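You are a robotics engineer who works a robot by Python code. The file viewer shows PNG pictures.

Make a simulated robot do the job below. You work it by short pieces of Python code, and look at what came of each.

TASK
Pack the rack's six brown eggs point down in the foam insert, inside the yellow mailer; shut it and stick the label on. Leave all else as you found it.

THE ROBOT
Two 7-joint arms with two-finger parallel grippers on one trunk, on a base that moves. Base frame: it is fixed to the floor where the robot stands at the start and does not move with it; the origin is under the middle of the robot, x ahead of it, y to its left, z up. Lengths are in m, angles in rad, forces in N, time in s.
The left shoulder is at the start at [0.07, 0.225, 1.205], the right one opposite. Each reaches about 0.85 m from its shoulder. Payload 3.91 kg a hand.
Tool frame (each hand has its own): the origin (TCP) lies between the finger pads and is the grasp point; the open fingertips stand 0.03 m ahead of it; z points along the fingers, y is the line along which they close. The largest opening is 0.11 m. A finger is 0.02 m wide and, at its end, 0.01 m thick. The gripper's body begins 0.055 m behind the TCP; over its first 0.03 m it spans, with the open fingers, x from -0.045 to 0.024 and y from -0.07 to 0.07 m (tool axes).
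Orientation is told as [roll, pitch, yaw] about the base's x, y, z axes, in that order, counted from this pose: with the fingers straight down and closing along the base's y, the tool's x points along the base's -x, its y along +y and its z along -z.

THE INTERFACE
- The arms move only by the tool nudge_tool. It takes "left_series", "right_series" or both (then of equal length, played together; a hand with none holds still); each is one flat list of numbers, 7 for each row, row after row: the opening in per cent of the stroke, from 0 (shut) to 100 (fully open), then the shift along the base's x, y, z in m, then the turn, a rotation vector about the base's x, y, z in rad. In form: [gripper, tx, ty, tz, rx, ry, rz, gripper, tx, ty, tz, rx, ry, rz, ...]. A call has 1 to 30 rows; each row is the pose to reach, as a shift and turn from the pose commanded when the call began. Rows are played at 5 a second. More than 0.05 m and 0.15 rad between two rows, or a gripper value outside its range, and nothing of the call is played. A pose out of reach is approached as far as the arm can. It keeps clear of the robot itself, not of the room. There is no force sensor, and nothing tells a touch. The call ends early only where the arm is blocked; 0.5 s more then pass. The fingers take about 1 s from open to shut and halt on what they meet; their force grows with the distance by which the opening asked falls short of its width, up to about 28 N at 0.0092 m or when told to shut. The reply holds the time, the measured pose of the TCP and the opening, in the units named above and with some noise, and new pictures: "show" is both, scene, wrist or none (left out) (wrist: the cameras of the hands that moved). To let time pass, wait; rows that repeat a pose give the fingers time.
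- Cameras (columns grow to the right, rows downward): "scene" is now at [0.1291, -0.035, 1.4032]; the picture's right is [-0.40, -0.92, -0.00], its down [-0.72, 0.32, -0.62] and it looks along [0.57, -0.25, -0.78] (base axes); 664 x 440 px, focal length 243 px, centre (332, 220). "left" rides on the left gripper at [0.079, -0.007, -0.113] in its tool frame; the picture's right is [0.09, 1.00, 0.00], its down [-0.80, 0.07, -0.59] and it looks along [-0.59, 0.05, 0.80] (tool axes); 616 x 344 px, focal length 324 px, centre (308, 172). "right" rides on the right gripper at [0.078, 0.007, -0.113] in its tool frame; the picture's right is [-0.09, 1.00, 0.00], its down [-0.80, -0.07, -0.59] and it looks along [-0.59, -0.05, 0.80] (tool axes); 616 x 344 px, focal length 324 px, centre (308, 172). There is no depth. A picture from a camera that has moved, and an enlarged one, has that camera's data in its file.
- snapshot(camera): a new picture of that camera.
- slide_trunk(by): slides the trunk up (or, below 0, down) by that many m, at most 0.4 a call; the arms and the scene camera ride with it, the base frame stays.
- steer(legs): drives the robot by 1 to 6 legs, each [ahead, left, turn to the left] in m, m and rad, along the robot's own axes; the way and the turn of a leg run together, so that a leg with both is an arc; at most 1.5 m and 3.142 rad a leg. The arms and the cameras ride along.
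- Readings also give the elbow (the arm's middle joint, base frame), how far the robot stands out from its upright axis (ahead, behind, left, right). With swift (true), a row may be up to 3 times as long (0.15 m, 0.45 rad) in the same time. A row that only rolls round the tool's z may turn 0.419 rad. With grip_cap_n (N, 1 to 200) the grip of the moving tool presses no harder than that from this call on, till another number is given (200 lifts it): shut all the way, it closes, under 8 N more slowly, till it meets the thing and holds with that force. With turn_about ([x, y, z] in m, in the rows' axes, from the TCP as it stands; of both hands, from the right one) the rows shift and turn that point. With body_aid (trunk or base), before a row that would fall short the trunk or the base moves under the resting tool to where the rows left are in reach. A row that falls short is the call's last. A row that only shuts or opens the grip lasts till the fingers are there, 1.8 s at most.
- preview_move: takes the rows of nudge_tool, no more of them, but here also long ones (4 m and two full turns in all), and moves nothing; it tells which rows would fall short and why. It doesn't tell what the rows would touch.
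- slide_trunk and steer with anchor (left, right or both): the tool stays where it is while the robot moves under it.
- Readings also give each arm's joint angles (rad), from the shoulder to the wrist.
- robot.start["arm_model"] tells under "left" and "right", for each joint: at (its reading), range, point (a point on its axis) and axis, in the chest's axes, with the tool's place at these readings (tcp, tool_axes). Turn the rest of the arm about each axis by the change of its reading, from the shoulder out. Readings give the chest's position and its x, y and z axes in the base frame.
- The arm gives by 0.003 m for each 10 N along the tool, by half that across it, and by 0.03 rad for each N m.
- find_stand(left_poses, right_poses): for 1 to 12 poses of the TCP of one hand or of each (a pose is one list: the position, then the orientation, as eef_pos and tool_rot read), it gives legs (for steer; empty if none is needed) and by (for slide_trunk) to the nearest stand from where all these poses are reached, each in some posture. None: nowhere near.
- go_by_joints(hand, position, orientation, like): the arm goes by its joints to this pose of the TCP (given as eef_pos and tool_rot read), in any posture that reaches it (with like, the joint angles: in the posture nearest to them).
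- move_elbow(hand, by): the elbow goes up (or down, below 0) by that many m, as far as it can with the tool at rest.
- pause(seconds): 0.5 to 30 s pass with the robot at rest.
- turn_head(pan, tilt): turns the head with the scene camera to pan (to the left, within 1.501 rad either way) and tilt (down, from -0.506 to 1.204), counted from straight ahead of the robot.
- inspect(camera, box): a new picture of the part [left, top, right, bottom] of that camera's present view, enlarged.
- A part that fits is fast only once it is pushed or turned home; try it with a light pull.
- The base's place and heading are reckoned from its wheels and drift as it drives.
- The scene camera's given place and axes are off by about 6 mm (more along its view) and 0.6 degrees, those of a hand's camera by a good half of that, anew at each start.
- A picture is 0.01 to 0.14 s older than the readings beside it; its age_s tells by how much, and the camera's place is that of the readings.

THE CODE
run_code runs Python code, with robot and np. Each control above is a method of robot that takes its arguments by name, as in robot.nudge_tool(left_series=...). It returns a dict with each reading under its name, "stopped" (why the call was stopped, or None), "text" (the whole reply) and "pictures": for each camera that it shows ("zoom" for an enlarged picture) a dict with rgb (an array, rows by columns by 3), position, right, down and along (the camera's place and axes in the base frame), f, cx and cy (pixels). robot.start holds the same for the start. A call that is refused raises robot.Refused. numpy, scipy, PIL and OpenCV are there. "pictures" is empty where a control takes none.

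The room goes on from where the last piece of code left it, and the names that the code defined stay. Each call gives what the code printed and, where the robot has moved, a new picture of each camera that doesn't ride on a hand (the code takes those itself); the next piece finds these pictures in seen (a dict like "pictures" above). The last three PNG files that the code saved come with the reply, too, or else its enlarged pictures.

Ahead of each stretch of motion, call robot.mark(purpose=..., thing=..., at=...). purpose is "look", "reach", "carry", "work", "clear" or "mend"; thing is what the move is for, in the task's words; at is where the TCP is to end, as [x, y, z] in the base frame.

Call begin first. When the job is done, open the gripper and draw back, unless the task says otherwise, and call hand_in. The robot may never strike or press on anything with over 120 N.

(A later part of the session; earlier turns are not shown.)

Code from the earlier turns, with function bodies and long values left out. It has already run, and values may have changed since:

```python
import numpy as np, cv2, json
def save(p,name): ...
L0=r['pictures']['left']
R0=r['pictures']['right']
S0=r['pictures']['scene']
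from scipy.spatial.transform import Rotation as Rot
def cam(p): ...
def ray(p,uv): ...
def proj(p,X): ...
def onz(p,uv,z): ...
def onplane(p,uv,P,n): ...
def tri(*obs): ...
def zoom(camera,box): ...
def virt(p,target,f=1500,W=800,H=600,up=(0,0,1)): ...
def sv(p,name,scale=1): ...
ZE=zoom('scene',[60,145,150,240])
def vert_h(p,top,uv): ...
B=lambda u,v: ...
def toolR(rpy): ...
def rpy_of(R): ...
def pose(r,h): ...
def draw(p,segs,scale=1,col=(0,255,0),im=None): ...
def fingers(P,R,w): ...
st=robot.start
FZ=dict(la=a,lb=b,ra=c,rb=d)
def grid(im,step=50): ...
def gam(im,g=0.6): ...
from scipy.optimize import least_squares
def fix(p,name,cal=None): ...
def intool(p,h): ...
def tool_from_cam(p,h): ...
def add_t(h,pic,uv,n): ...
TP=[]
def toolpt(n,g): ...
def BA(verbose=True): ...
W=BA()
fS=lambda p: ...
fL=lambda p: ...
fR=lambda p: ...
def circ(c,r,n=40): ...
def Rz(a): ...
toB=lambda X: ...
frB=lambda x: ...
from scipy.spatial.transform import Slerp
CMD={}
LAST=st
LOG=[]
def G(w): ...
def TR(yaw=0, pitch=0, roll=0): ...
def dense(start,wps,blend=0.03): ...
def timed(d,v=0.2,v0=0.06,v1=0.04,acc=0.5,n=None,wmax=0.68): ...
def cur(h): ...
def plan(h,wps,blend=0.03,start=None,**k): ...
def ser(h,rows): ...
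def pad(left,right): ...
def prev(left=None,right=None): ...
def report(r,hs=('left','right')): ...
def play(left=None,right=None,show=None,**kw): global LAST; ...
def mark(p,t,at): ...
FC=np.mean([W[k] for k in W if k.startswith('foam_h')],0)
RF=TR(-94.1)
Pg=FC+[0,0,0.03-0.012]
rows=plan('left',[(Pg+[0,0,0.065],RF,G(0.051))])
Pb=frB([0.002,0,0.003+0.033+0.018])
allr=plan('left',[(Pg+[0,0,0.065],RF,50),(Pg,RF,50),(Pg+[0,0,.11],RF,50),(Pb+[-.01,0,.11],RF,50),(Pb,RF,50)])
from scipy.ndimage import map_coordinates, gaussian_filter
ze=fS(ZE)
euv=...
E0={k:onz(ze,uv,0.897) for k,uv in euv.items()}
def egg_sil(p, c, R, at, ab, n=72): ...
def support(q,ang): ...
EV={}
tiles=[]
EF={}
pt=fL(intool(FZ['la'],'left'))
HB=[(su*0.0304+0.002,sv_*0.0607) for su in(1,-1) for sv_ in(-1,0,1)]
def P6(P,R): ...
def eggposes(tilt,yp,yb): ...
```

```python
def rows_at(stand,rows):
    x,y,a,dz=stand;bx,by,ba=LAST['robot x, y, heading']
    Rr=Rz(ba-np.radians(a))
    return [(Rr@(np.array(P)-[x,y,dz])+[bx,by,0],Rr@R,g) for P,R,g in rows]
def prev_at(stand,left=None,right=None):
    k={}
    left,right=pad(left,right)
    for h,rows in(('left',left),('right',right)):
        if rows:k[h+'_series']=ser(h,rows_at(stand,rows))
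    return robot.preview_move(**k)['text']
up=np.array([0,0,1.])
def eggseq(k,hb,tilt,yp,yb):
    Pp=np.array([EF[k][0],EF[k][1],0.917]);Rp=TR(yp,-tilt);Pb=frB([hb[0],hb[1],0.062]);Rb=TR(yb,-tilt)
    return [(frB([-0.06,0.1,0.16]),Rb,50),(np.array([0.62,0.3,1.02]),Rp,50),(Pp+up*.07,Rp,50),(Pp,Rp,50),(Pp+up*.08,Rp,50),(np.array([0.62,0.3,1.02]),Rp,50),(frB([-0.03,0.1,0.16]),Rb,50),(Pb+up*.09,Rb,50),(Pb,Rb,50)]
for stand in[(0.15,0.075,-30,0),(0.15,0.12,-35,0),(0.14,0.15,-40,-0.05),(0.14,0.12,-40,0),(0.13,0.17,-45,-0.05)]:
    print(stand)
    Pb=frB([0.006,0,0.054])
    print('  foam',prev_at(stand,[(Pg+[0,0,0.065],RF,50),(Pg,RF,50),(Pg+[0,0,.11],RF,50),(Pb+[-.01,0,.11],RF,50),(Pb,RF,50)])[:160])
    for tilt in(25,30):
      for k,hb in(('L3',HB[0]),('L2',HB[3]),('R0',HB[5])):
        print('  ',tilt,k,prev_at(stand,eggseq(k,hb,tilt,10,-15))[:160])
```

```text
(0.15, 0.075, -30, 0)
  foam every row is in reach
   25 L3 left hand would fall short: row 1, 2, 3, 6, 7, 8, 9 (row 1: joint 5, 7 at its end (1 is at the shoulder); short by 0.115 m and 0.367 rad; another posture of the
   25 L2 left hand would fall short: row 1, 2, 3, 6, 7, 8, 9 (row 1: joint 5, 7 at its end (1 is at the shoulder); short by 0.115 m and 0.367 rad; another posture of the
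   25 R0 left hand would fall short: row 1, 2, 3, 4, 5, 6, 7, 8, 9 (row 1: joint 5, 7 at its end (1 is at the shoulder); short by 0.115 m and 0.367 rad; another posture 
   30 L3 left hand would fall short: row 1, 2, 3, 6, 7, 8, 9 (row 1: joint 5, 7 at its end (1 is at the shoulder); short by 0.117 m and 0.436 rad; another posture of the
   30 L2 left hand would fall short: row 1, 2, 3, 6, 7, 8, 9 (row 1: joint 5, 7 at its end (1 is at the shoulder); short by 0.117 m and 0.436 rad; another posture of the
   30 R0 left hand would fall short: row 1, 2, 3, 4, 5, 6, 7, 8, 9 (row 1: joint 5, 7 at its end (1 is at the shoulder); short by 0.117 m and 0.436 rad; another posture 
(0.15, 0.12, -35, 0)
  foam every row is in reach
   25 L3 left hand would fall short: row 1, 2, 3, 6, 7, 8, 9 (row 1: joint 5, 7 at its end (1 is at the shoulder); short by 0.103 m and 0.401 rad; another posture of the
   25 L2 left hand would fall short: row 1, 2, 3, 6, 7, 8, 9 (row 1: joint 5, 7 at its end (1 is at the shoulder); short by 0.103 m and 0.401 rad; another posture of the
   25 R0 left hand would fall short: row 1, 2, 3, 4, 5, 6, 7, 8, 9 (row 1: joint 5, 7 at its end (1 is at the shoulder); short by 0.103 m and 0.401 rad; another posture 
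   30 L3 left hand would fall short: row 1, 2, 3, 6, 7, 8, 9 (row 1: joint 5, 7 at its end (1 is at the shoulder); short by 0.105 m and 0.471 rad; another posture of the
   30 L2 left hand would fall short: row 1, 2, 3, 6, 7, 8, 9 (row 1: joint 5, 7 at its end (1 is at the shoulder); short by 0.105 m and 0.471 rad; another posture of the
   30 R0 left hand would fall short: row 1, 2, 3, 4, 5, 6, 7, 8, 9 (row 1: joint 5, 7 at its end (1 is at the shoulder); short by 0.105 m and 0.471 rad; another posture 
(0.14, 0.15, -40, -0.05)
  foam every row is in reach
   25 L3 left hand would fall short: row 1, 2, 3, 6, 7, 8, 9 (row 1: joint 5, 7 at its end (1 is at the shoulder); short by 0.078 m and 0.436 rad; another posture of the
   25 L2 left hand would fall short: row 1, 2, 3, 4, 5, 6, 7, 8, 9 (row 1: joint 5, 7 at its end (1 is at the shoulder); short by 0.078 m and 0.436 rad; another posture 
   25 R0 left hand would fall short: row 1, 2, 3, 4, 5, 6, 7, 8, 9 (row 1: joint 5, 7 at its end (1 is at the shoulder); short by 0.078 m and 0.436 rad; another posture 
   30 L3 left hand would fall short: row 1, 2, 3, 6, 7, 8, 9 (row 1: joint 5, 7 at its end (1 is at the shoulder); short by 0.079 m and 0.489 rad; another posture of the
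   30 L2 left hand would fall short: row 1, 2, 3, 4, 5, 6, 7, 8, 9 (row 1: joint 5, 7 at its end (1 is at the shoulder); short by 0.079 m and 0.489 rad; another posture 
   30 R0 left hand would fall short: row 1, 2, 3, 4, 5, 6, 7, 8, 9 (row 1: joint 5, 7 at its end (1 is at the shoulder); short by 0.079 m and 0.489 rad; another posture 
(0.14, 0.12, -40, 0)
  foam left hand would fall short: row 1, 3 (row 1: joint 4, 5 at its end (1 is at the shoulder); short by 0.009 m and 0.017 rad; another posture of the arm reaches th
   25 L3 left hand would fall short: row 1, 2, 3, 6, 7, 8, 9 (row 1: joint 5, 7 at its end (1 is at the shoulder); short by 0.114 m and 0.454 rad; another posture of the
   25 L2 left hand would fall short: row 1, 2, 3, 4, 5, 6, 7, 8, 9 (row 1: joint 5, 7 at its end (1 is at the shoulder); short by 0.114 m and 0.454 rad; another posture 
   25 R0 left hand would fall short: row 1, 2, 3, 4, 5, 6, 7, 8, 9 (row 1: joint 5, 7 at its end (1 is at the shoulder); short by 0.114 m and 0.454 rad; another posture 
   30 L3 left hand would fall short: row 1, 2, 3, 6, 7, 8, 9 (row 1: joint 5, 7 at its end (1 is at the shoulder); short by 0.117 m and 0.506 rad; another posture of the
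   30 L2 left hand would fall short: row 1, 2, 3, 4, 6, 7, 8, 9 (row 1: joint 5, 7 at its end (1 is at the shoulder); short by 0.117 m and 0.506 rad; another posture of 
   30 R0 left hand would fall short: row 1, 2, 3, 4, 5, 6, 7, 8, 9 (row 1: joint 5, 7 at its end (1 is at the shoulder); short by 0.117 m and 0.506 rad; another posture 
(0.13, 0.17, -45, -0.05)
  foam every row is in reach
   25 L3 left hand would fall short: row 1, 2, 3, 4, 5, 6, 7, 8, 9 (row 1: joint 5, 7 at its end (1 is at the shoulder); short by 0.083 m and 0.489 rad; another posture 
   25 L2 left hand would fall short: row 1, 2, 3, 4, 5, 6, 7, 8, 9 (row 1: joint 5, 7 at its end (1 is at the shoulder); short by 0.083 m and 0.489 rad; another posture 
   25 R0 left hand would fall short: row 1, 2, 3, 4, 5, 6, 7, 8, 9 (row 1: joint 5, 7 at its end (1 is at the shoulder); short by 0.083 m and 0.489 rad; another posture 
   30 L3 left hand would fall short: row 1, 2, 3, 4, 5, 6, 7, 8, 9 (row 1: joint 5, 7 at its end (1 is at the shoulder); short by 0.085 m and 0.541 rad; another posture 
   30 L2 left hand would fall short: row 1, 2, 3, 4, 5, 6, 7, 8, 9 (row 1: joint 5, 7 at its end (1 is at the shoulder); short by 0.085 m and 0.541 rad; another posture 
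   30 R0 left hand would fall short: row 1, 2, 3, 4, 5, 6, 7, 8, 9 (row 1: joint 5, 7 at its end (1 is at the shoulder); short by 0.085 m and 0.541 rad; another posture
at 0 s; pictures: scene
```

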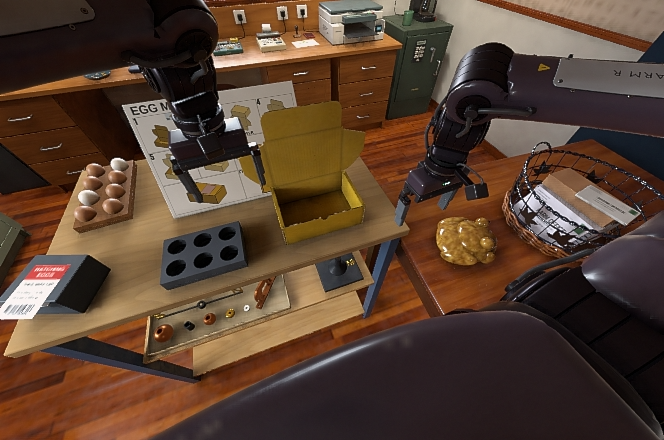

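```python
AM=robot.start['arm_model']
def skew(a): return np.array([[0,-a[2],a[1]],[a[2],0,-a[0]],[-a[1],a[0],0]])
KM={}
for h in AM:
    m=AM[h];ax=np.array(m['axis']);ax/=np.linalg.norm(ax,axis=1)[:,None]
    U,_,Vt=np.linalg.svd(np.array(m['tool_axes']).T)
    KM[h]=dict(q0=np.array(m['at']),lim=np.array(m['range']),pt=np.array(m['point']),ax=ax,K=[skew(a) for a in ax],tcp=np.array(m['tcp']),R=U@Vt)
def fk(h,q):
    m=KM[h];R=np.eye(3);t=np.zeros(3);pts=[];axs=[]
    for i in range(7):
        pts.append(R@m['pt'][i]+t);axs.append(R@m['ax'][i])
        d=q[i]-m['q0'][i];K=m['K'][i];Ri=np.eye(3)+np.sin(d)*K+(1-np.cos(d))*K@K
        t=t+R@(m['pt'][i]-Ri@m['pt'][i]);R=R@Ri
    return R@m['tcp']+t,R@m['R'],np.array(pts),np.array(axs)
def logR(R):
    v=np.array([R[2,1]-R[1,2],R[0,2]-R[2,0],R[1,0]-R[0,1]])/2;s=np.linalg.norm(v);c=(np.trace(R)-1)/2
    return v*np.arctan2(s,c)/s if s>1e-9 else v
def ik(h,P,R,q,iters=60,center=0.0,mar=0.02):
    lim=KM[h]['lim'];lo=lim[:,0]+mar;hi=lim[:,1]-mar;q=np.clip(np.array(q,float),lo,hi)
    for it in range(iters):
        p,r,pts,axs=fk(h,q);e=np.concatenate([P-p,0.25*logR(R@r.T)])
        if np.linalg.norm(e)<2e-4 and (center==0 or it>12):break
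        J=np.vstack([np.cross(axs,p-pts).T,0.25*axs.T]);w=np.ones(7)
        n=np.linalg.norm(e);es=e*min(1,0.08/max(n,1e-9))
        g=center*(np.exp(-(q-lim[:,0])/0.2)-np.exp(-(lim[:,1]-q)/0.2)) if it<iters-10 else np.zeros(7)
        for _ in range(3):
            Jw=J*w;Ji=Jw.T@np.linalg.inv(Jw@Jw.T+2e-5*np.eye(6));dq=Ji@es+w*(g-Ji@(Jw@g))
            bad=((q+dq<lo)&(dq<0)&(q<lo+1e-3))|((q+dq>hi)&(dq>0)&(q>hi-1e-3))
            if not bad.any():break
            w[bad]=0
        q=np.clip(q+dq*min(1,0.3/max(np.abs(dq).max(),1e-9)),lo,hi)
    p,r,pts,axs=fk(h,q);return q,np.linalg.norm(np.concatenate([P-p,0.25*logR(R@r.T)]))
def chest_at(stand):
    x,y,a,dz=stand;Rr=Rz(np.radians(a));return np.array([x,y,dz])+Rr@np.array(st['chest position']),Rr@np.array(st['chest axes']).T
def chest_now(): return np.array(LAST['chest position']),np.array(LAST['chest axes']).T
def follow(h,rows,ch,q,center=0.3):
    c,Rc=ch;out=[]
    for P,R,g in rows:
        q,e=ik(h,Rc.T@(P-c),Rc.T@R,q,center=center,iters=30);lim=KM[h]['lim']
        out.append((q,e,np.minimum(q-lim[:,0],lim[:,1]-q).min()))
    return out
def best(h,P,R,ch,n=12,seed=0):
    c,Rc=ch;rs=np.random.RandomState(seed);lim=KM[h]['lim'];sol=[]
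    for i in range(n):
        q=KM[h]['q0'] if i==0 else lim[:,0]+(lim[:,1]-lim[:,0])*(0.15+0.7*rs.rand(7))
        q,e=ik(h,Rc.T@(P-c),Rc.T@R,q,center=0.3)
        if e<1e-3: q,e=ik(h,Rc.T@(P-c),Rc.T@R,q,center=0.5)
        if e<1e-3: sol.append((round(np.minimum(q-lim[:,0],lim[:,1]-q).min(),2),q.round(2)))
    sol.sort(key=lambda s:-s[0]);return sol
FLIP=np.diag([-1.,-1,1])
for h in KM:
    p,r,pts,axs=fk(h,np.zeros(7));print(h,p.round(3),r.round(2).tolist(),pts.round(3).tolist(),axs.round(2).tolist())
ch=chest_at((0.15,0.12,-35,0))
for nm,P,R in[('L3',np.array([.989,.424,.917]),TR(10,-30)),('R0',np.array([.79,.355,.917]),TR(10,-30)),('box',frB([0.03,0.06,0.06]),TR(-15,-30)),('boxup',frB([-0.03,0.06,0.16]),TR(-15,-30)),('box2',frB([0.03,-0.06,0.06]),TR(-15,-30))]:
    for f in(0,1):
        s=best('left',P,R@FLIP if f else R,ch);print(nm,f,s[:1],s[-1:])
```

```text
left [ 0.069  0.226 -0.85 ] [[-1.0, -0.0, 0.0], [-0.0, 1.0, -0.0], [-0.0, -0.0, -1.0]] [[0.066, 0.157, 0.0], [0.065, 0.227, 0.0], [0.066, 0.227, -0.09], [0.087, 0.227, -0.3], [0.068, 0.226, -0.585], [0.068, 0.226, -0.66], [0.068, 0.226, -0.715]] [[0.0, -1.0, 0.0], [1.0, 0.0, 0.0], [-0.0, 0.0, 1.0], [0.0, -1.0, 0.0], [1.0, 0.0, 0.0], [0.0, -1.0, 0.0], [-0.0, 0.0, 1.0]]
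right [ 0.069 -0.224 -0.849] [[-1.0, -0.0, 0.0], [-0.0, 1.0, -0.0], [-0.0, -0.0, -1.0]] [[0.066, -0.153, 0.001], [0.066, -0.223, 0.001], [0.066, -0.223, -0.089], [0.087, -0.224, -0.299], [0.068, -0.224, -0.584], [0.068, -0.224, -0.659], [0.068, -0.224, -0.714]] [[0.0, -1.0, 0.0], [-1.0, -0.0, -0.0], [0.0, -0.0, -1.0], [0.0, -1.0, 0.0], [-1.0, -0.0, -0.0], [0.0, -1.0, 0.0], [0.0, -0.0, -1.0]]
L3 0 [(np.float64(0.77), array([ 0.76,  0.46,  0.76,  0.99,  0.61, -1.24, -0.76]))] [(np.float64(0.02), array([-1.13,  2.48, -0.62,  1.04,  0.32,  0.32, -2.91]))]
L3 1 [(np.float64(0.62), array([ 0.52,  0.78,  0.57,  0.94, -0.77, -1.17, -2.38]))] [(np.float64(0.17), array([-0.98,  2.09,  0.09,  1.02, -0.45,  0.28, -0.57]))]
R0 0 [(np.float64(0.4), array([ 0.08,  0.07,  0.79,  2.02,  0.08, -1.6 , -0.1 ]))] [(np.float64(0.02), array([ 2.79,  0.76,  2.54,  2.02, -0.26, -0.17,  2.93]))]
R0 1 [(np.float64(0.53), array([ 0.35,  1.92, -0.81,  1.98, -0.77, -0.32, -0.56]))] [(np.float64(0.2), array([-0.77,  1.18,  0.83,  1.92, -1.27, -0.63, -0.88]))]
box 0 [(np.float64(0.33), array([ 2.04,  0.07, -2.24,  1.84, -1.1 , -0.17, -2.66]))] [(np.float64(0.17), array([ 0.36,  0.14, -0.62,  1.92, -0.4 , -1.84,  1.33]))]
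box 1 [(np.float64(0.32), array([ 2.  ,  0.1 , -2.19,  1.84, -1.15, -0.2 ,  0.46]))] [(np.float64(0.16), array([ 0.35,  0.13, -0.6 ,  1.92, -0.45, -1.85, -1.78]))]
boxup 0 [(np.float64(0.36), array([ 2.39,  0.  , -2.13,  2.02, -1.1 ,  0.13, -2.48]))] [(np.float64(0.36), array([ 2.39,  0.  , -2.13,  2.02, -1.1 ,  0.13, -2.48]))]
boxup 1 [(np.float64(0.35), array([ 2.38,  0.01, -2.12,  2.02, -1.12,  0.13,  0.66]))] [(np.float64(0.34), array([ 2.38,  0.01, -2.11,  2.02, -1.12,  0.13,  0.66]))]
box2 0 [(np.float64(0.26), array([ 0.69, -0.03, -0.93,  1.47,  0.16, -1.75,  1.06]))] [(np.float64(0.16), array([ 1.92, -0.24, -2.22,  1.32, -1.11,  0.01, -2.8 ]))]
box2 1 [(np.float64(0.25), array([ 0.65, -0.08, -0.77,  1.46, -0.39, -1.76, -1.68]))] [(np.float64(0.22), array([ 1.82, -0.18, -2.09,  1.29, -1.23, -0.11,  0.26]))]
at 0 s; pictures: none, as the robot has not moved
```

```python
def boxseg(lo,hi):
    c=[[lo[0],hi[0]],[lo[1],hi[1]],[lo[2],hi[2]]];S=[]
    for a in range(3):
        b,d=[i for i in range(3) if i!=a]
        for i in(0,1):
            for j in(0,1):
                p=np.zeros((2,3));p[:,a]=c[a];p[:,b]=c[b][i];p[:,d]=c[d][j];S.append(p)
    return S
def handboxes(w,h='left'):
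    s=-1 if h=='left' else 1
    Bx=[([-.023,-.052,-.074],[.023,.052,-.055]),([-.028,-.052,-.106],[.028,.052,-.074]),([.066,s*.007-.014,-.135],[.1,s*.007+.014,-.103]),([-.04,-.04,-.2],[.04,.04,-.106])]
    for sg in(-1,1):
        a,b=sorted([sg*w/2,sg*(w/2+.01)]);Bx.append(([-.01,a,.005],[.01,b,.03]))
        a,b=sorted([sg*w/2,sg*(w/2+.016)]);Bx.append(([-.011,a,-.055],[.011,b,.005]))
    return Bx
def handsegs(P,R,w,h='left'): return [P+s@R.T for lo,hi in handboxes(w,h) for s in boxseg(lo,hi)]
za=fS(zoom('scene',[125,60,285,205]));zb2=fS(zoom('scene',[385,110,525,230]))
sv(draw(za,handsegs(*TP[0],0.11,'left'),scale=2,im=cv2.resize(gam(za['rgb']),None,fx=2,fy=2)),'a.png')
sv(draw(zb2,handsegs(*TP[1],0.11,'right'),scale=2,im=cv2.resize(gam(zb2['rgb']),None,fx=2,fy=2)),'b.png')
```

```text
at 0 s; pictures: a.png, b.png
```

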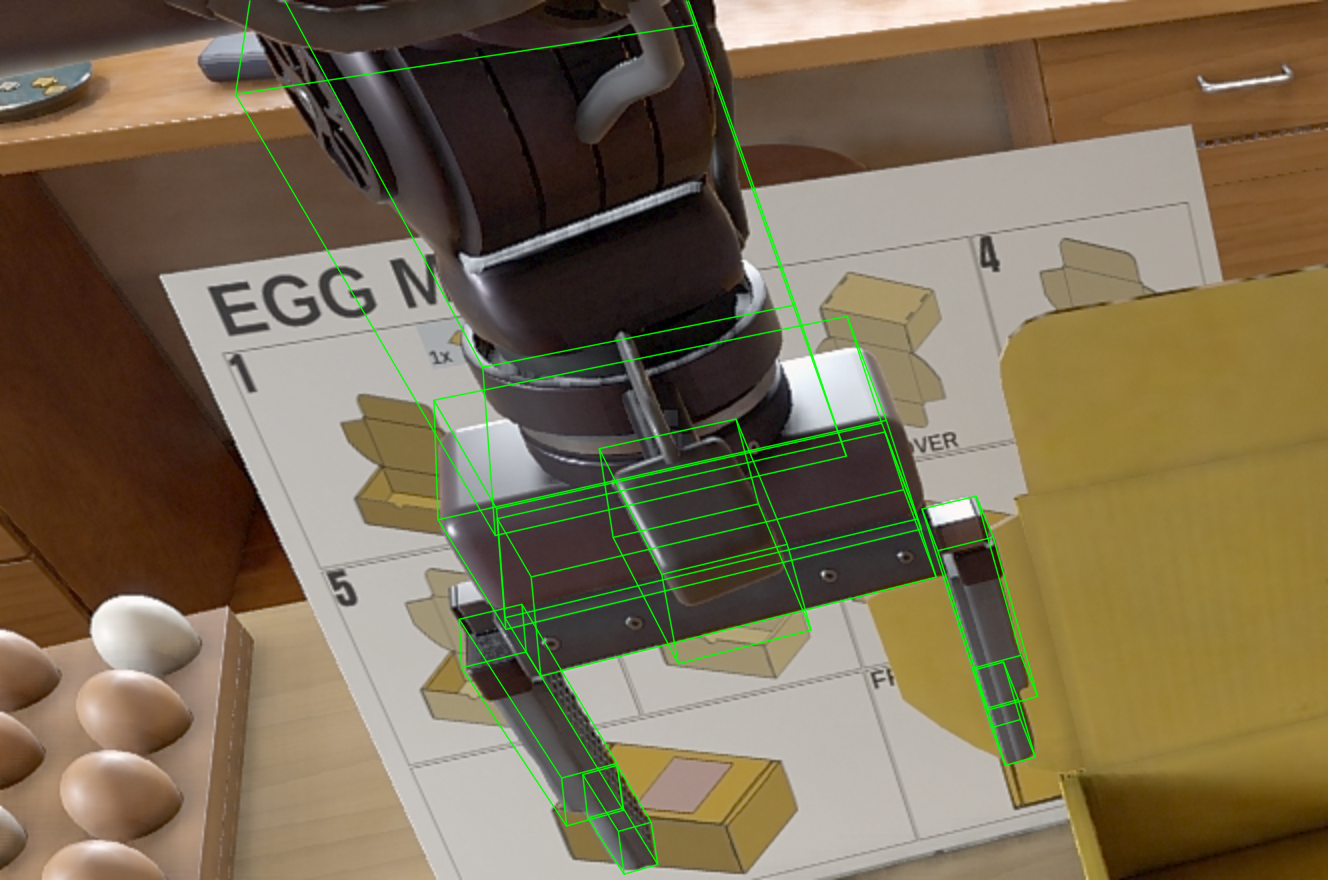

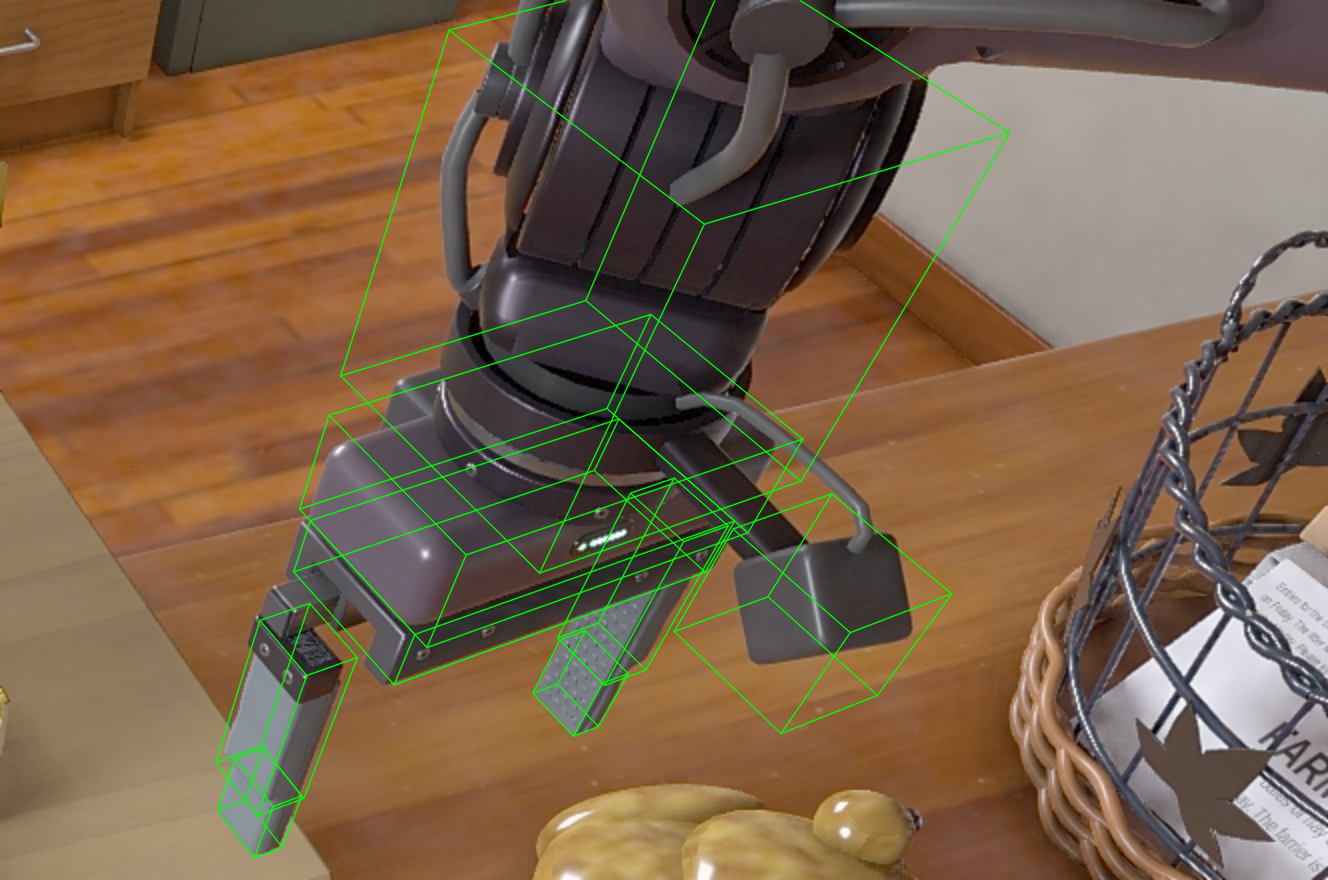

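```python
def TF(yaw,tilt): return TR(yaw,-tilt)@FLIP
def eggseq(k,hb,tilt,yp,yb):
    Pp=np.array([EF[k][0],EF[k][1],0.917]);Rp=TF(yp,tilt);Pb=frB([hb[0],hb[1],0.062]);Rb=TF(yb,tilt)
    return [(frB([0,0.06,0.16]),RF,50),(frB([-0.03,0.15,0.16]),TF(20,tilt/2),50),(np.array([0.62,0.3,1.02]),Rp,50),(Pp+up*.07,Rp,50),(Pp,Rp,50),(Pp+up*.08,Rp,50),(np.array([0.62,0.3,1.02]),Rp,50),(frB([-0.03,0.1,0.16]),Rb,50),(Pb+up*.09,Rb,50),(Pb,Rb,50)]
for stand in[(0.15,0.075,-30,0),(0.15,0.12,-35,0),(0.14,0.15,-40,-0.05),(0.14,0.12,-35,-0.05),(0.13,0.17,-45,-0.05)]:
    print(stand)
    Pb=frB([0.006,0,0.054])
    print('  foam',prev_at(stand,[(Pg+[0,0,0.065],RF,50),(Pg,RF,50),(Pg+[0,0,.11],RF,50),(Pb+[-.01,0,.11],RF,50),(Pb,RF,50)])[:160])
    for tilt in(30,):
      for k,hb in(('L3',HB[0]),('L2',HB[3]),('R0',HB[5])):
        sq=eggseq(k,hb,tilt,10,-15)
        print('  ',tilt,k,prev_at(stand,sq)[:130])
        o=follow('left',plan('left',sq[1:],start=sq[0]),chest_at(stand),KM['left']['q0']-[0,0,0,0,0,0,1.6]);print('     own',round(max(x[1] for x in o),4),round(min(x[2] for x in o),2),'min elbow bend',round(min(x[0][3] for x in o),2))
```

```text
(0.15, 0.075, -30, 0)
  foam every row is in reach
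   30 L3 left hand would fall short: row 3, 4, 5, 6, 7, 8 (row 3: joint 4, 5 at its end (1 is at the shoulder); short by 0.204 m and 0.227 
     own 0.1593 0.02 min elbow bend 0.92
   30 L2 left hand would fall short: row 3, 4, 5, 6, 7, 8 (row 3: joint 4, 5 at its end (1 is at the shoulder); short by 0.204 m and 0.227 
     own 0.1998 0.02 min elbow bend 1.18
   30 R0 left hand would fall short: row 3, 4, 5, 6, 7, 8 (row 3: joint 4, 5 at its end (1 is at the shoulder); short by 0.204 m and 0.227 
     own 0.1169 0.02 min elbow bend 1.81
(0.15, 0.12, -35, 0)
  foam every row is in reach
   30 L3 left hand would fall short: row 3, 4, 5, 6, 7, 8 (row 3: joint 4, 5 at its end (1 is at the shoulder); short by 0.188 m and 0.192 
     own 0.1653 0.02 min elbow bend 1.04
   30 L2 left hand would fall short: row 3, 4, 5, 6, 7, 8 (row 3: joint 4, 5 at its end (1 is at the shoulder); short by 0.188 m and 0.192 
     own 0.2062 0.02 min elbow bend 1.33
   30 R0 left hand would fall short: row 3, 4, 5, 6, 7, 8 (row 3: joint 4, 5 at its end (1 is at the shoulder); short by 0.188 m and 0.192 
     own 0.125 0.02 min elbow bend 1.72
(0.14, 0.15, -40, -0.05)
  foam every row is in reach
   30 L3 left hand would fall short: row 3, 4, 5, 6, 7, 8 (row 3: joint 4, 5 at its end (1 is at the shoulder); short by 0.167 m and 0.175 
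     own 0.2569 0.02 min elbow bend 0.9
   30 L2 left hand would fall short: row 3, 4, 5, 6, 7, 8 (row 3: joint 4, 5 at its end (1 is at the shoulder); short by 0.167 m and 0.175 
     own 0.3053 0.02 min elbow bend 1.35
   30 R0 left hand would fall short: row 3, 4, 5, 6, 7, 8 (row 3: joint 4, 5 at its end (1 is at the shoulder); short by 0.167 m and 0.175 
     own 0.2746 0.02 min elbow bend 1.65
(0.14, 0.12, -35, -0.05)
  foam every row is in reach
   30 L3 left hand would fall short: row 3, 4, 5, 6, 7, 8 (row 3: joint 4, 5 at its end (1 is at the shoulder); short by 0.166 m and 0.175 
     own 0.2139 0.02 min elbow bend 0.98
   30 L2 left hand would fall short: row 3, 4, 5, 6, 7, 8 (row 3: joint 4, 5 at its end (1 is at the shoulder); short by 0.166 m and 0.175 
     own 0.2287 0.02 min elbow bend 1.26
   30 R0 left hand would fall short: row 3, 4, 5, 6, 7, 8 (row 3: joint 4, 5 at its end (1 is at the shoulder); short by 0.166 m and 0.175 
     own 0.2201 0.02 min elbow bend 1.68
(0.13, 0.17, -45, -0.05)
  foam every row is in reach
   30 L3 left hand would fall short: row 3, 4, 5, 6, 7, 8 (row 3: joint 4, 5 at its end (1 is at the shoulder); short by 0.165 m and 0.175 
     own 0.4103 0.02 min elbow bend 0.94
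   30 L2 left hand would fall short: row 3, 4, 5, 6, 7, 8 (row 3: joint 4, 5 at its end (1 is at the shoulder); short by 0.165 m and 0.175 
     own 0.425 0.02 min elbow bend 1.36
   30 R0 left hand would fall short: row 3, 4, 5, 6, 7, 8 (row 3: joint 4, 5 at its end (1 is at the shoulder); short by 0.165 m and 0.175 
     own 0.296 0.02 min elbow bend 1.64
at 0 s; pictures: scene
```

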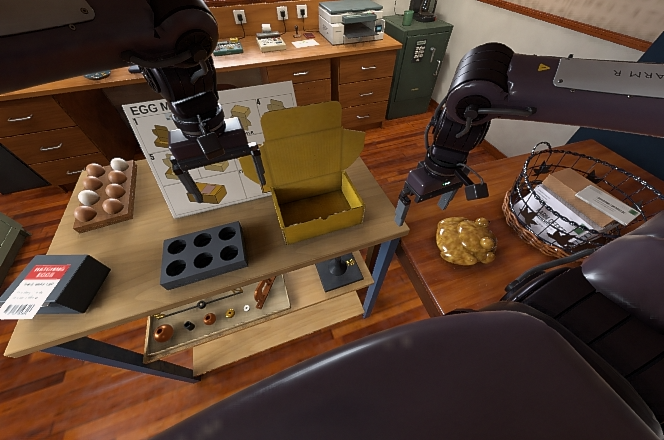

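```python
import time
def eggpath(k,hb,tilt,yp,yb,F=TF):
    Pp=np.array([EF[k][0],EF[k][1],0.917]);Rp=F(yp,tilt);Pb=frB([hb[0],hb[1],0.062]);Rb=F(yb,tilt)
    return [(Pp,Rp,50),(Pp+up*.06,Rp,50),(np.array([0.66,0.32,0.99]),Rp,50),(frB([-0.01,0.13,0.155]),Rb,50),(Pb+up*.085,Rb,50),(Pb,Rb,50)]
TU=lambda yaw,tilt:TR(yaw,-tilt)
t0=time.time()
for stand in[(0.15,0.1,-30,0),(0.15,0.1,-30,0.06),(0.15,0.1,-30,0.12),(0.15,0.05,-20,0.03),(0.15,0.15,-45,0.05),(0.13,0.15,-45,0.0)]:
  for tilt in(25,32):
    ch=chest_at(stand);out=[]
    for k,hb in(('L3',HB[0]),('L2',HB[3]),('R0',HB[5])):
        sq=eggpath(k,hb,tilt,10,-15,TU);rows=[sq[0]]+plan('left',sq[1:],start=sq[0],v=0.3,wmax=1)
        o=follow('left',rows,ch,np.array([0.7,0.45,0.5,1,0.4,-1.2,-0.5]))
        out.append((round(max(x[1] for x in o),3),round(min(x[2] for x in o),2),int(np.argmin([x[2] for x in o])),round(min(x[0][3] for x in o),2)))
    print(stand,tilt,np.array(out).tolist(),o[-1][0].round(2))
print(time.time()-t0)
```

```text
(0.15, 0.1, -30, 0) 25 [[0.078, 0.02, 8.0, 0.84], [0.077, 0.02, 7.0, 1.26], [0.089, 0.02, 5.0, 1.9]] [ 0.42  0.19 -0.93  2.    0.13 -1.94  1.05]
(0.15, 0.1, -30, 0) 32 [[0.052, 0.02, 8.0, 0.98], [0.053, 0.02, 7.0, 1.37], [0.053, 0.02, 5.0, 1.97]] [ 0.5   0.28 -1.06  2.03  0.11 -1.89  1.19]
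(0.15, 0.1, -30, 0.06) 25 [[0.006, 0.02, 10.0, 0.71], [0.008, 0.02, 9.0, 1.18], [0.008, 0.02, 6.0, 1.82]] [ 0.36  0.24 -0.98  1.92  0.13 -1.78  1.11]
(0.15, 0.1, -30, 0.06) 32 [[0.003, 0.02, 9.0, 0.87], [0.003, 0.02, 8.0, 1.28], [0.002, 0.02, 6.0, 1.88]] [ 0.49  0.34 -1.16  1.94  0.17 -1.74  1.24]
(0.15, 0.1, -30, 0.12) 25 [[0.0, 0.11, 10.0, 0.48], [0.0, 0.11, 9.0, 1.05], [0.0, 0.11, 7.0, 1.71]] [ 0.34  0.28 -1.06  1.81  0.2  -1.62  1.11]
(0.15, 0.1, -30, 0.12) 32 [[0.0, 0.09, 10.0, 0.68], [0.0, 0.09, 9.0, 1.15], [0.0, 0.09, 7.0, 1.77]] [ 0.48  0.36 -1.25  1.82  0.19 -1.59  1.3 ]
(0.15, 0.05, -20, 0.03) 25 [[0.02, 0.02, 12.0, 0.35], [0.021, 0.02, 11.0, 1.02], [0.028, 0.02, 9.0, 1.73]] [ 0.35  0.19 -0.99  2.    0.07 -1.82  1.01]
(0.15, 0.05, -20, 0.03) 32 [[0.0, 0.02, 10.0, 0.62], [0.0, 0.02, 9.0, 1.13], [0.0, 0.02, 7.0, 1.8]] [ 0.47  0.29 -1.16  2.03  0.11 -1.77  1.14]
(0.15, 0.15, -45, 0.05) 25 [[0.035, 0.02, 8.0, 1.0], [0.036, 0.02, 7.0, 1.37], [0.027, 0.02, 5.0, 1.96]] [ 0.32  0.33 -0.82  1.98  0.12 -1.84  1.2 ]
(0.15, 0.15, -45, 0.05) 32 [[0.034, 0.02, 8.0, 1.12], [0.033, 0.02, 7.0, 1.46], [0.034, 0.02, 4.0, 1.99]] [ 0.4   0.42 -0.96  1.99  0.07 -1.82  1.38]
(0.13, 0.15, -45, 0.0) 25 [[0.076, 0.02, 8.0, 0.95], [0.079, 0.02, 7.0, 1.34], [0.091, 0.02, 4.0, 1.96]] [ 0.33  0.25 -0.66  2.02 -0.01 -1.95  1.16]
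(0.13, 0.15, -45, 0.0) 32 [[0.051, 0.02, 8.0, 1.08], [0.058, 0.02, 7.0, 1.44], [0.06, 0.02, 4.0, 2.02]] [ 0.4   0.37 -0.81  2.05  0.02 -1.91  1.28]
15.51758360862732
at 0 s; pictures: none, as the robot has not moved
```

```python
def swivel_set(h,P,R,ch,n=36):
    # feasible solutions, labelled by swivel angle of the elbow about the shoulder-wrist line (0 = down, + = outward/up)
    c,Rc=ch;Pc=Rc.T@(P-c);Rt=Rc.T@R;m=KM[h];lim=m['lim'];S=m['pt'][1];res={}
    sg=1 if h=='left' else -1
    def sw(q):
        p,r,pts,axs=fk(h,q);a=pts[5]-S;a/=np.linalg.norm(a);d=np.array([0,0,-1.]);d=d-a*(a@d);d/=np.linalg.norm(d);e=pts[3]-S
        return np.degrees(np.arctan2(sg*np.cross(a,d)@e,d@e))
    rs=np.random.RandomState(1);out=[]
    for i in range(n):
        q=lim[:,0]+(lim[:,1]-lim[:,0])*(0.05+0.9*rs.rand(7));q,e=ik(h,Pc,Rt,q,iters=35,mar=0.0)
        if e<1e-3: out.append((int(round(sw(q))),round(np.minimum(q-lim[:,0],lim[:,1]-q).min(),2),q))
    out.sort(key=lambda x:x[0]);return out
def show_sw(nm,h,P,R,ch):
    s=swivel_set(h,P,R,ch);print(nm,' '.join('%d(%.2f)'%(a,m) for a,m,q in s))
    return s
show_sw('start','left',*TP[0],chest_at((0,0,0,0)))
ch=chest_at((0.15,0.1,-30,0.12));Pb=frB([0.006,0,0.054])
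for nm,P,R in[('foam',Pg,RF),('foamup',Pg+up*.1,RF),('boxup',Pb+up*.1,RF),('box',Pb,RF),('mid',np.array([0.62,0.12,1.0]),TU(0,30)),('R0',np.array([.79,.355,.917]),TU(10,30)),('L3',np.array([.989,.424,.917]),TU(10,30)),('ebox',frB([0.03,0.06,0.06]),TU(-15,30)),('eboxup',frB([-0.01,0.06,0.15]),TU(-15,30))]:
    show_sw(nm,'left',P,R,ch)
```

```text
start 134(0.00) 134(0.00) 134(0.00) 140(0.11) 156(0.00) 169(0.01) 171(0.00)
foam 13(0.20) 42(0.00) 86(0.00) 86(0.00) 86(0.01) 87(0.01) 87(0.01) 87(0.01) 91(0.08) 91(0.08) 108(0.31) 117(0.30) 124(0.14) 128(0.05) 130(0.02) 143(0.00) 145(0.00) 145(0.00) 145(0.00)
foamup 101(0.02) 101(0.00) 101(0.00) 101(0.01) 102(0.03) 105(0.08) 106(0.09) 119(0.14) 120(0.10) 124(0.13) 126(0.05) 128(0.01) 132(0.12) 135(0.12) 146(0.00) 146(0.01)
boxup 4(0.00) 107(0.00) 107(0.00) 107(0.00) 108(0.01) 109(0.02) 110(0.04) 117(0.12) 120(0.16) 123(0.21) 127(0.27) 164(0.00)
box -4(0.06) -4(0.09) 1(0.20) 4(0.01) 90(0.02) 91(0.03) 98(0.08) 100(0.10) 102(0.11) 106(0.15) 121(0.31) 133(0.31) 156(0.00)
mid -5(0.07) 21(0.16) 24(0.15) 45(0.17) 115(0.11) 117(0.13) 130(0.00) 131(0.02) 138(0.01) 142(0.00) 142(0.00) 142(0.00) 142(0.00) 142(0.00)
R0 -138(0.16) -87(0.13) -2(0.40) 14(0.59) 16(0.61) 32(0.66) 43(0.59) 47(0.58) 69(0.59) 107(0.74) 109(0.77) 111(0.75) 114(0.72) 116(0.69) 117(0.59) 119(0.00) 146(0.30) 150(0.26)
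L3 -154(0.00) -109(0.33) -16(0.60) 17(0.58) 18(0.58) 35(0.52) 62(0.42) 62(0.43) 77(0.38) 86(0.36) 120(0.33) 122(0.34) 137(0.44) 145(0.45)
ebox -26(0.00) -26(0.00) -26(0.00) -25(0.00) 24(0.22) 27(0.34) 30(0.50) 33(0.49) 33(0.49) 33(0.49) 34(0.49) 34(0.49) 35(0.50) 35(0.49) 79(0.03) 80(0.02) 113(0.00) 126(0.12) 158(0.00)
eboxup 20(0.19) 27(0.21) 27(0.21) 34(0.21) 39(0.20) 48(0.14) 60(0.03) 117(0.04) 118(0.05) 172(0.01)
at 0 s; pictures: none, as the robot has not moved
```

```python
for stand in[(0.14,0.11,-30,0.11),(0.14,0.13,-30,0.12),(0.14,0.09,-27,0.10)]:
    ch=chest_at(stand);out=[]
    for k,hb in(('L3',HB[0]),('R0',HB[5])):
        sq=eggpath(k,hb,32,10,-15,TU);sq[2]=(np.array([0.70,0.31,0.975]),sq[2][1],50);sq[3]=(frB([0.0,0.15,0.15]),sq[3][1],50)
        rows=[sq[0]]+plan('left',sq[1:],start=sq[0],v=0.3,wmax=1)
        o=follow('left',rows,ch,np.array([0.7,0.45,0.5,1,0.4,-1.2,-0.5]))
        out.append((round(max(x[1] for x in o),3),round(min(x[2] for x in o),2),int(np.argmin([x[2] for x in o])),round(min(x[0][3] for x in o),2)))
    print(stand,np.array(out).tolist(),prev_at(stand,[(Pg+[0,0,0.065],RF,50),(Pg,RF,50),(Pg+[0,0,.1],RF,50),(Pb+[-.01,0,.09],RF,50),(Pb,RF,50)])[:160])
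Ph=Pg+[0,0,0.065]
mark('reach','foam insert',Ph)
r=play(plan('left',[(Ph,RF,G(0.051))]),show='wrist')
L1=r['pictures']['left'];print(tool_from_cam(L1,'left')[0]-CMD['left']['P'])
sv(L1,'a.png',2)
sv(zoom('scene',[110,70,310,230]),'b.png',2)
```

```text
(0.14, 0.11, -30, 0.11) [[0.0, 0.19, 10.0, 0.64], [0.0, 0.19, 7.0, 1.76]] every row is in reach
(0.14, 0.13, -30, 0.12) [[0.0, 0.25, 10.0, 0.64], [0.0, 0.23, 11.0, 1.71]] every row is in reach
(0.14, 0.09, -27, 0.1) [[0.0, 0.18, 10.0, 0.56], [0.0, 0.18, 7.0, 1.75]] every row is in reach
left pos [0.5365 0.1349 0.9763] err mm [ 0.8  0.2 -0.4] rot err [0.002 0.002 0.002] w 0.0507 q [ 2.08  0.38 -2.22  1.56 -1.13  0.48  1.05] elb [0.32 0.33 1.33]
t 4.0 stopped None
[ 0.00175949  0.00080827 -0.00097379]
at 4 s; pictures: scene, a.png, b.png
```

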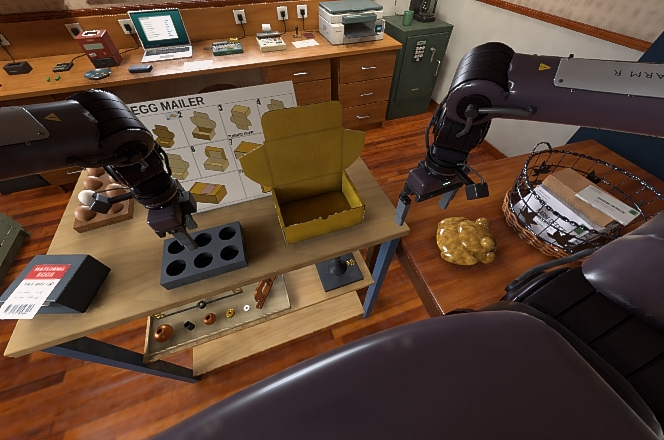

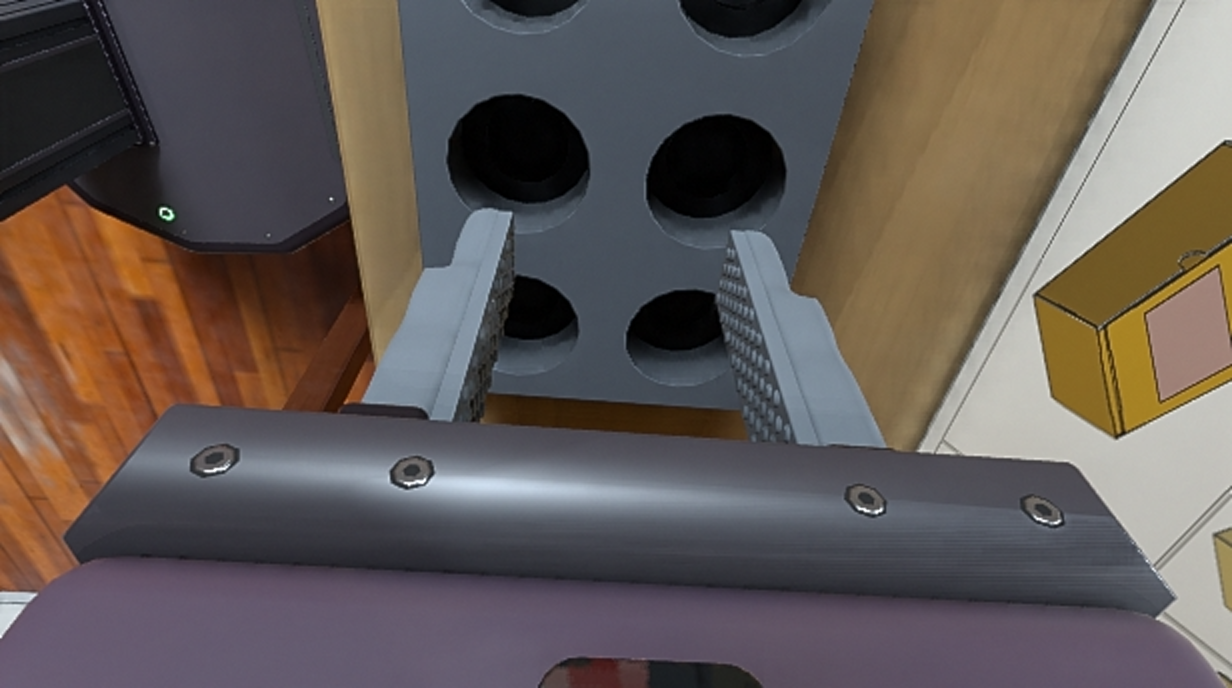

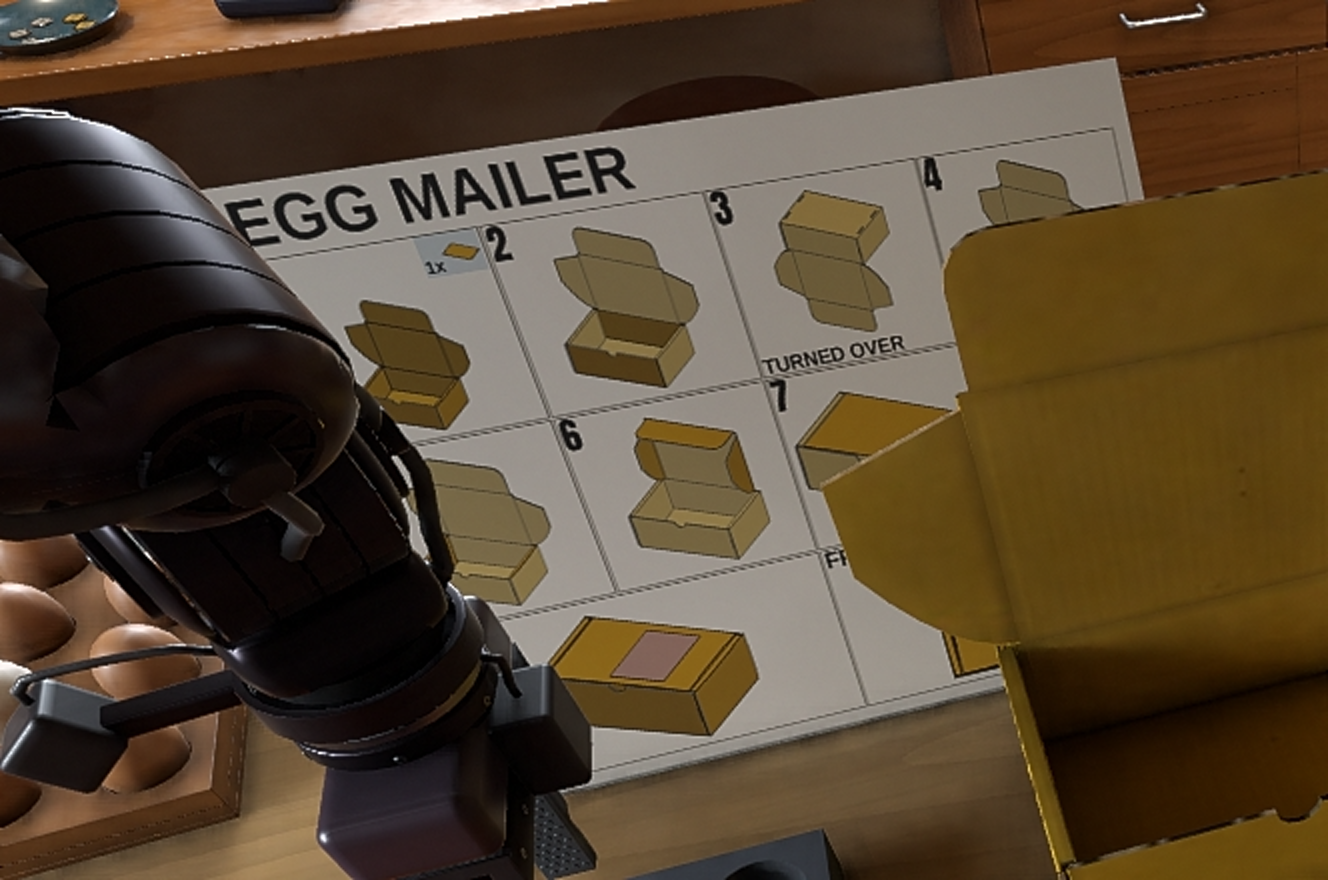

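```python
l1=fL(L1)
for z in(0.15,0.2,0.25,0.3): print(z,[onz(l1,np.array(uv)/2,z)[:2].round(3).tolist() for uv in((75,187),(187,251),(290,253),(346,217))])
ZH=zoom('left',[200,0,440,210]);zh=fL(ZH)
segs=[]
for k in W:
    if k.startswith('foam_h'): segs+= [circ(W[k],0.0217)]
sv(draw(zh,segs,im=cv2.resize(gam(ZH['rgb'],0.4),None,fx=2,fy=2),scale=2),'a.png')
ZH2=zoom('left',[215,35,405,135]);sv(gam(ZH2['rgb'],0.35),'b.png',2)
ZS=zoom('scene',[195,105,275,160]);sv(gam(ZS['rgb'],0.8),'c.png',2)
```

```text
0.15 [[-0.279, -0.198], [-0.149, -0.305], [0.017, -0.305], [0.122, -0.239]]
0.2 [[-0.235, -0.176], [-0.112, -0.277], [0.045, -0.277], [0.144, -0.215]]
0.25 [[-0.192, -0.155], [-0.076, -0.25], [0.072, -0.25], [0.166, -0.191]]
0.3 [[-0.149, -0.133], [-0.039, -0.222], [0.1, -0.222], [0.188, -0.167]]
at 4 s; pictures: a.png, b.png, c.png
```

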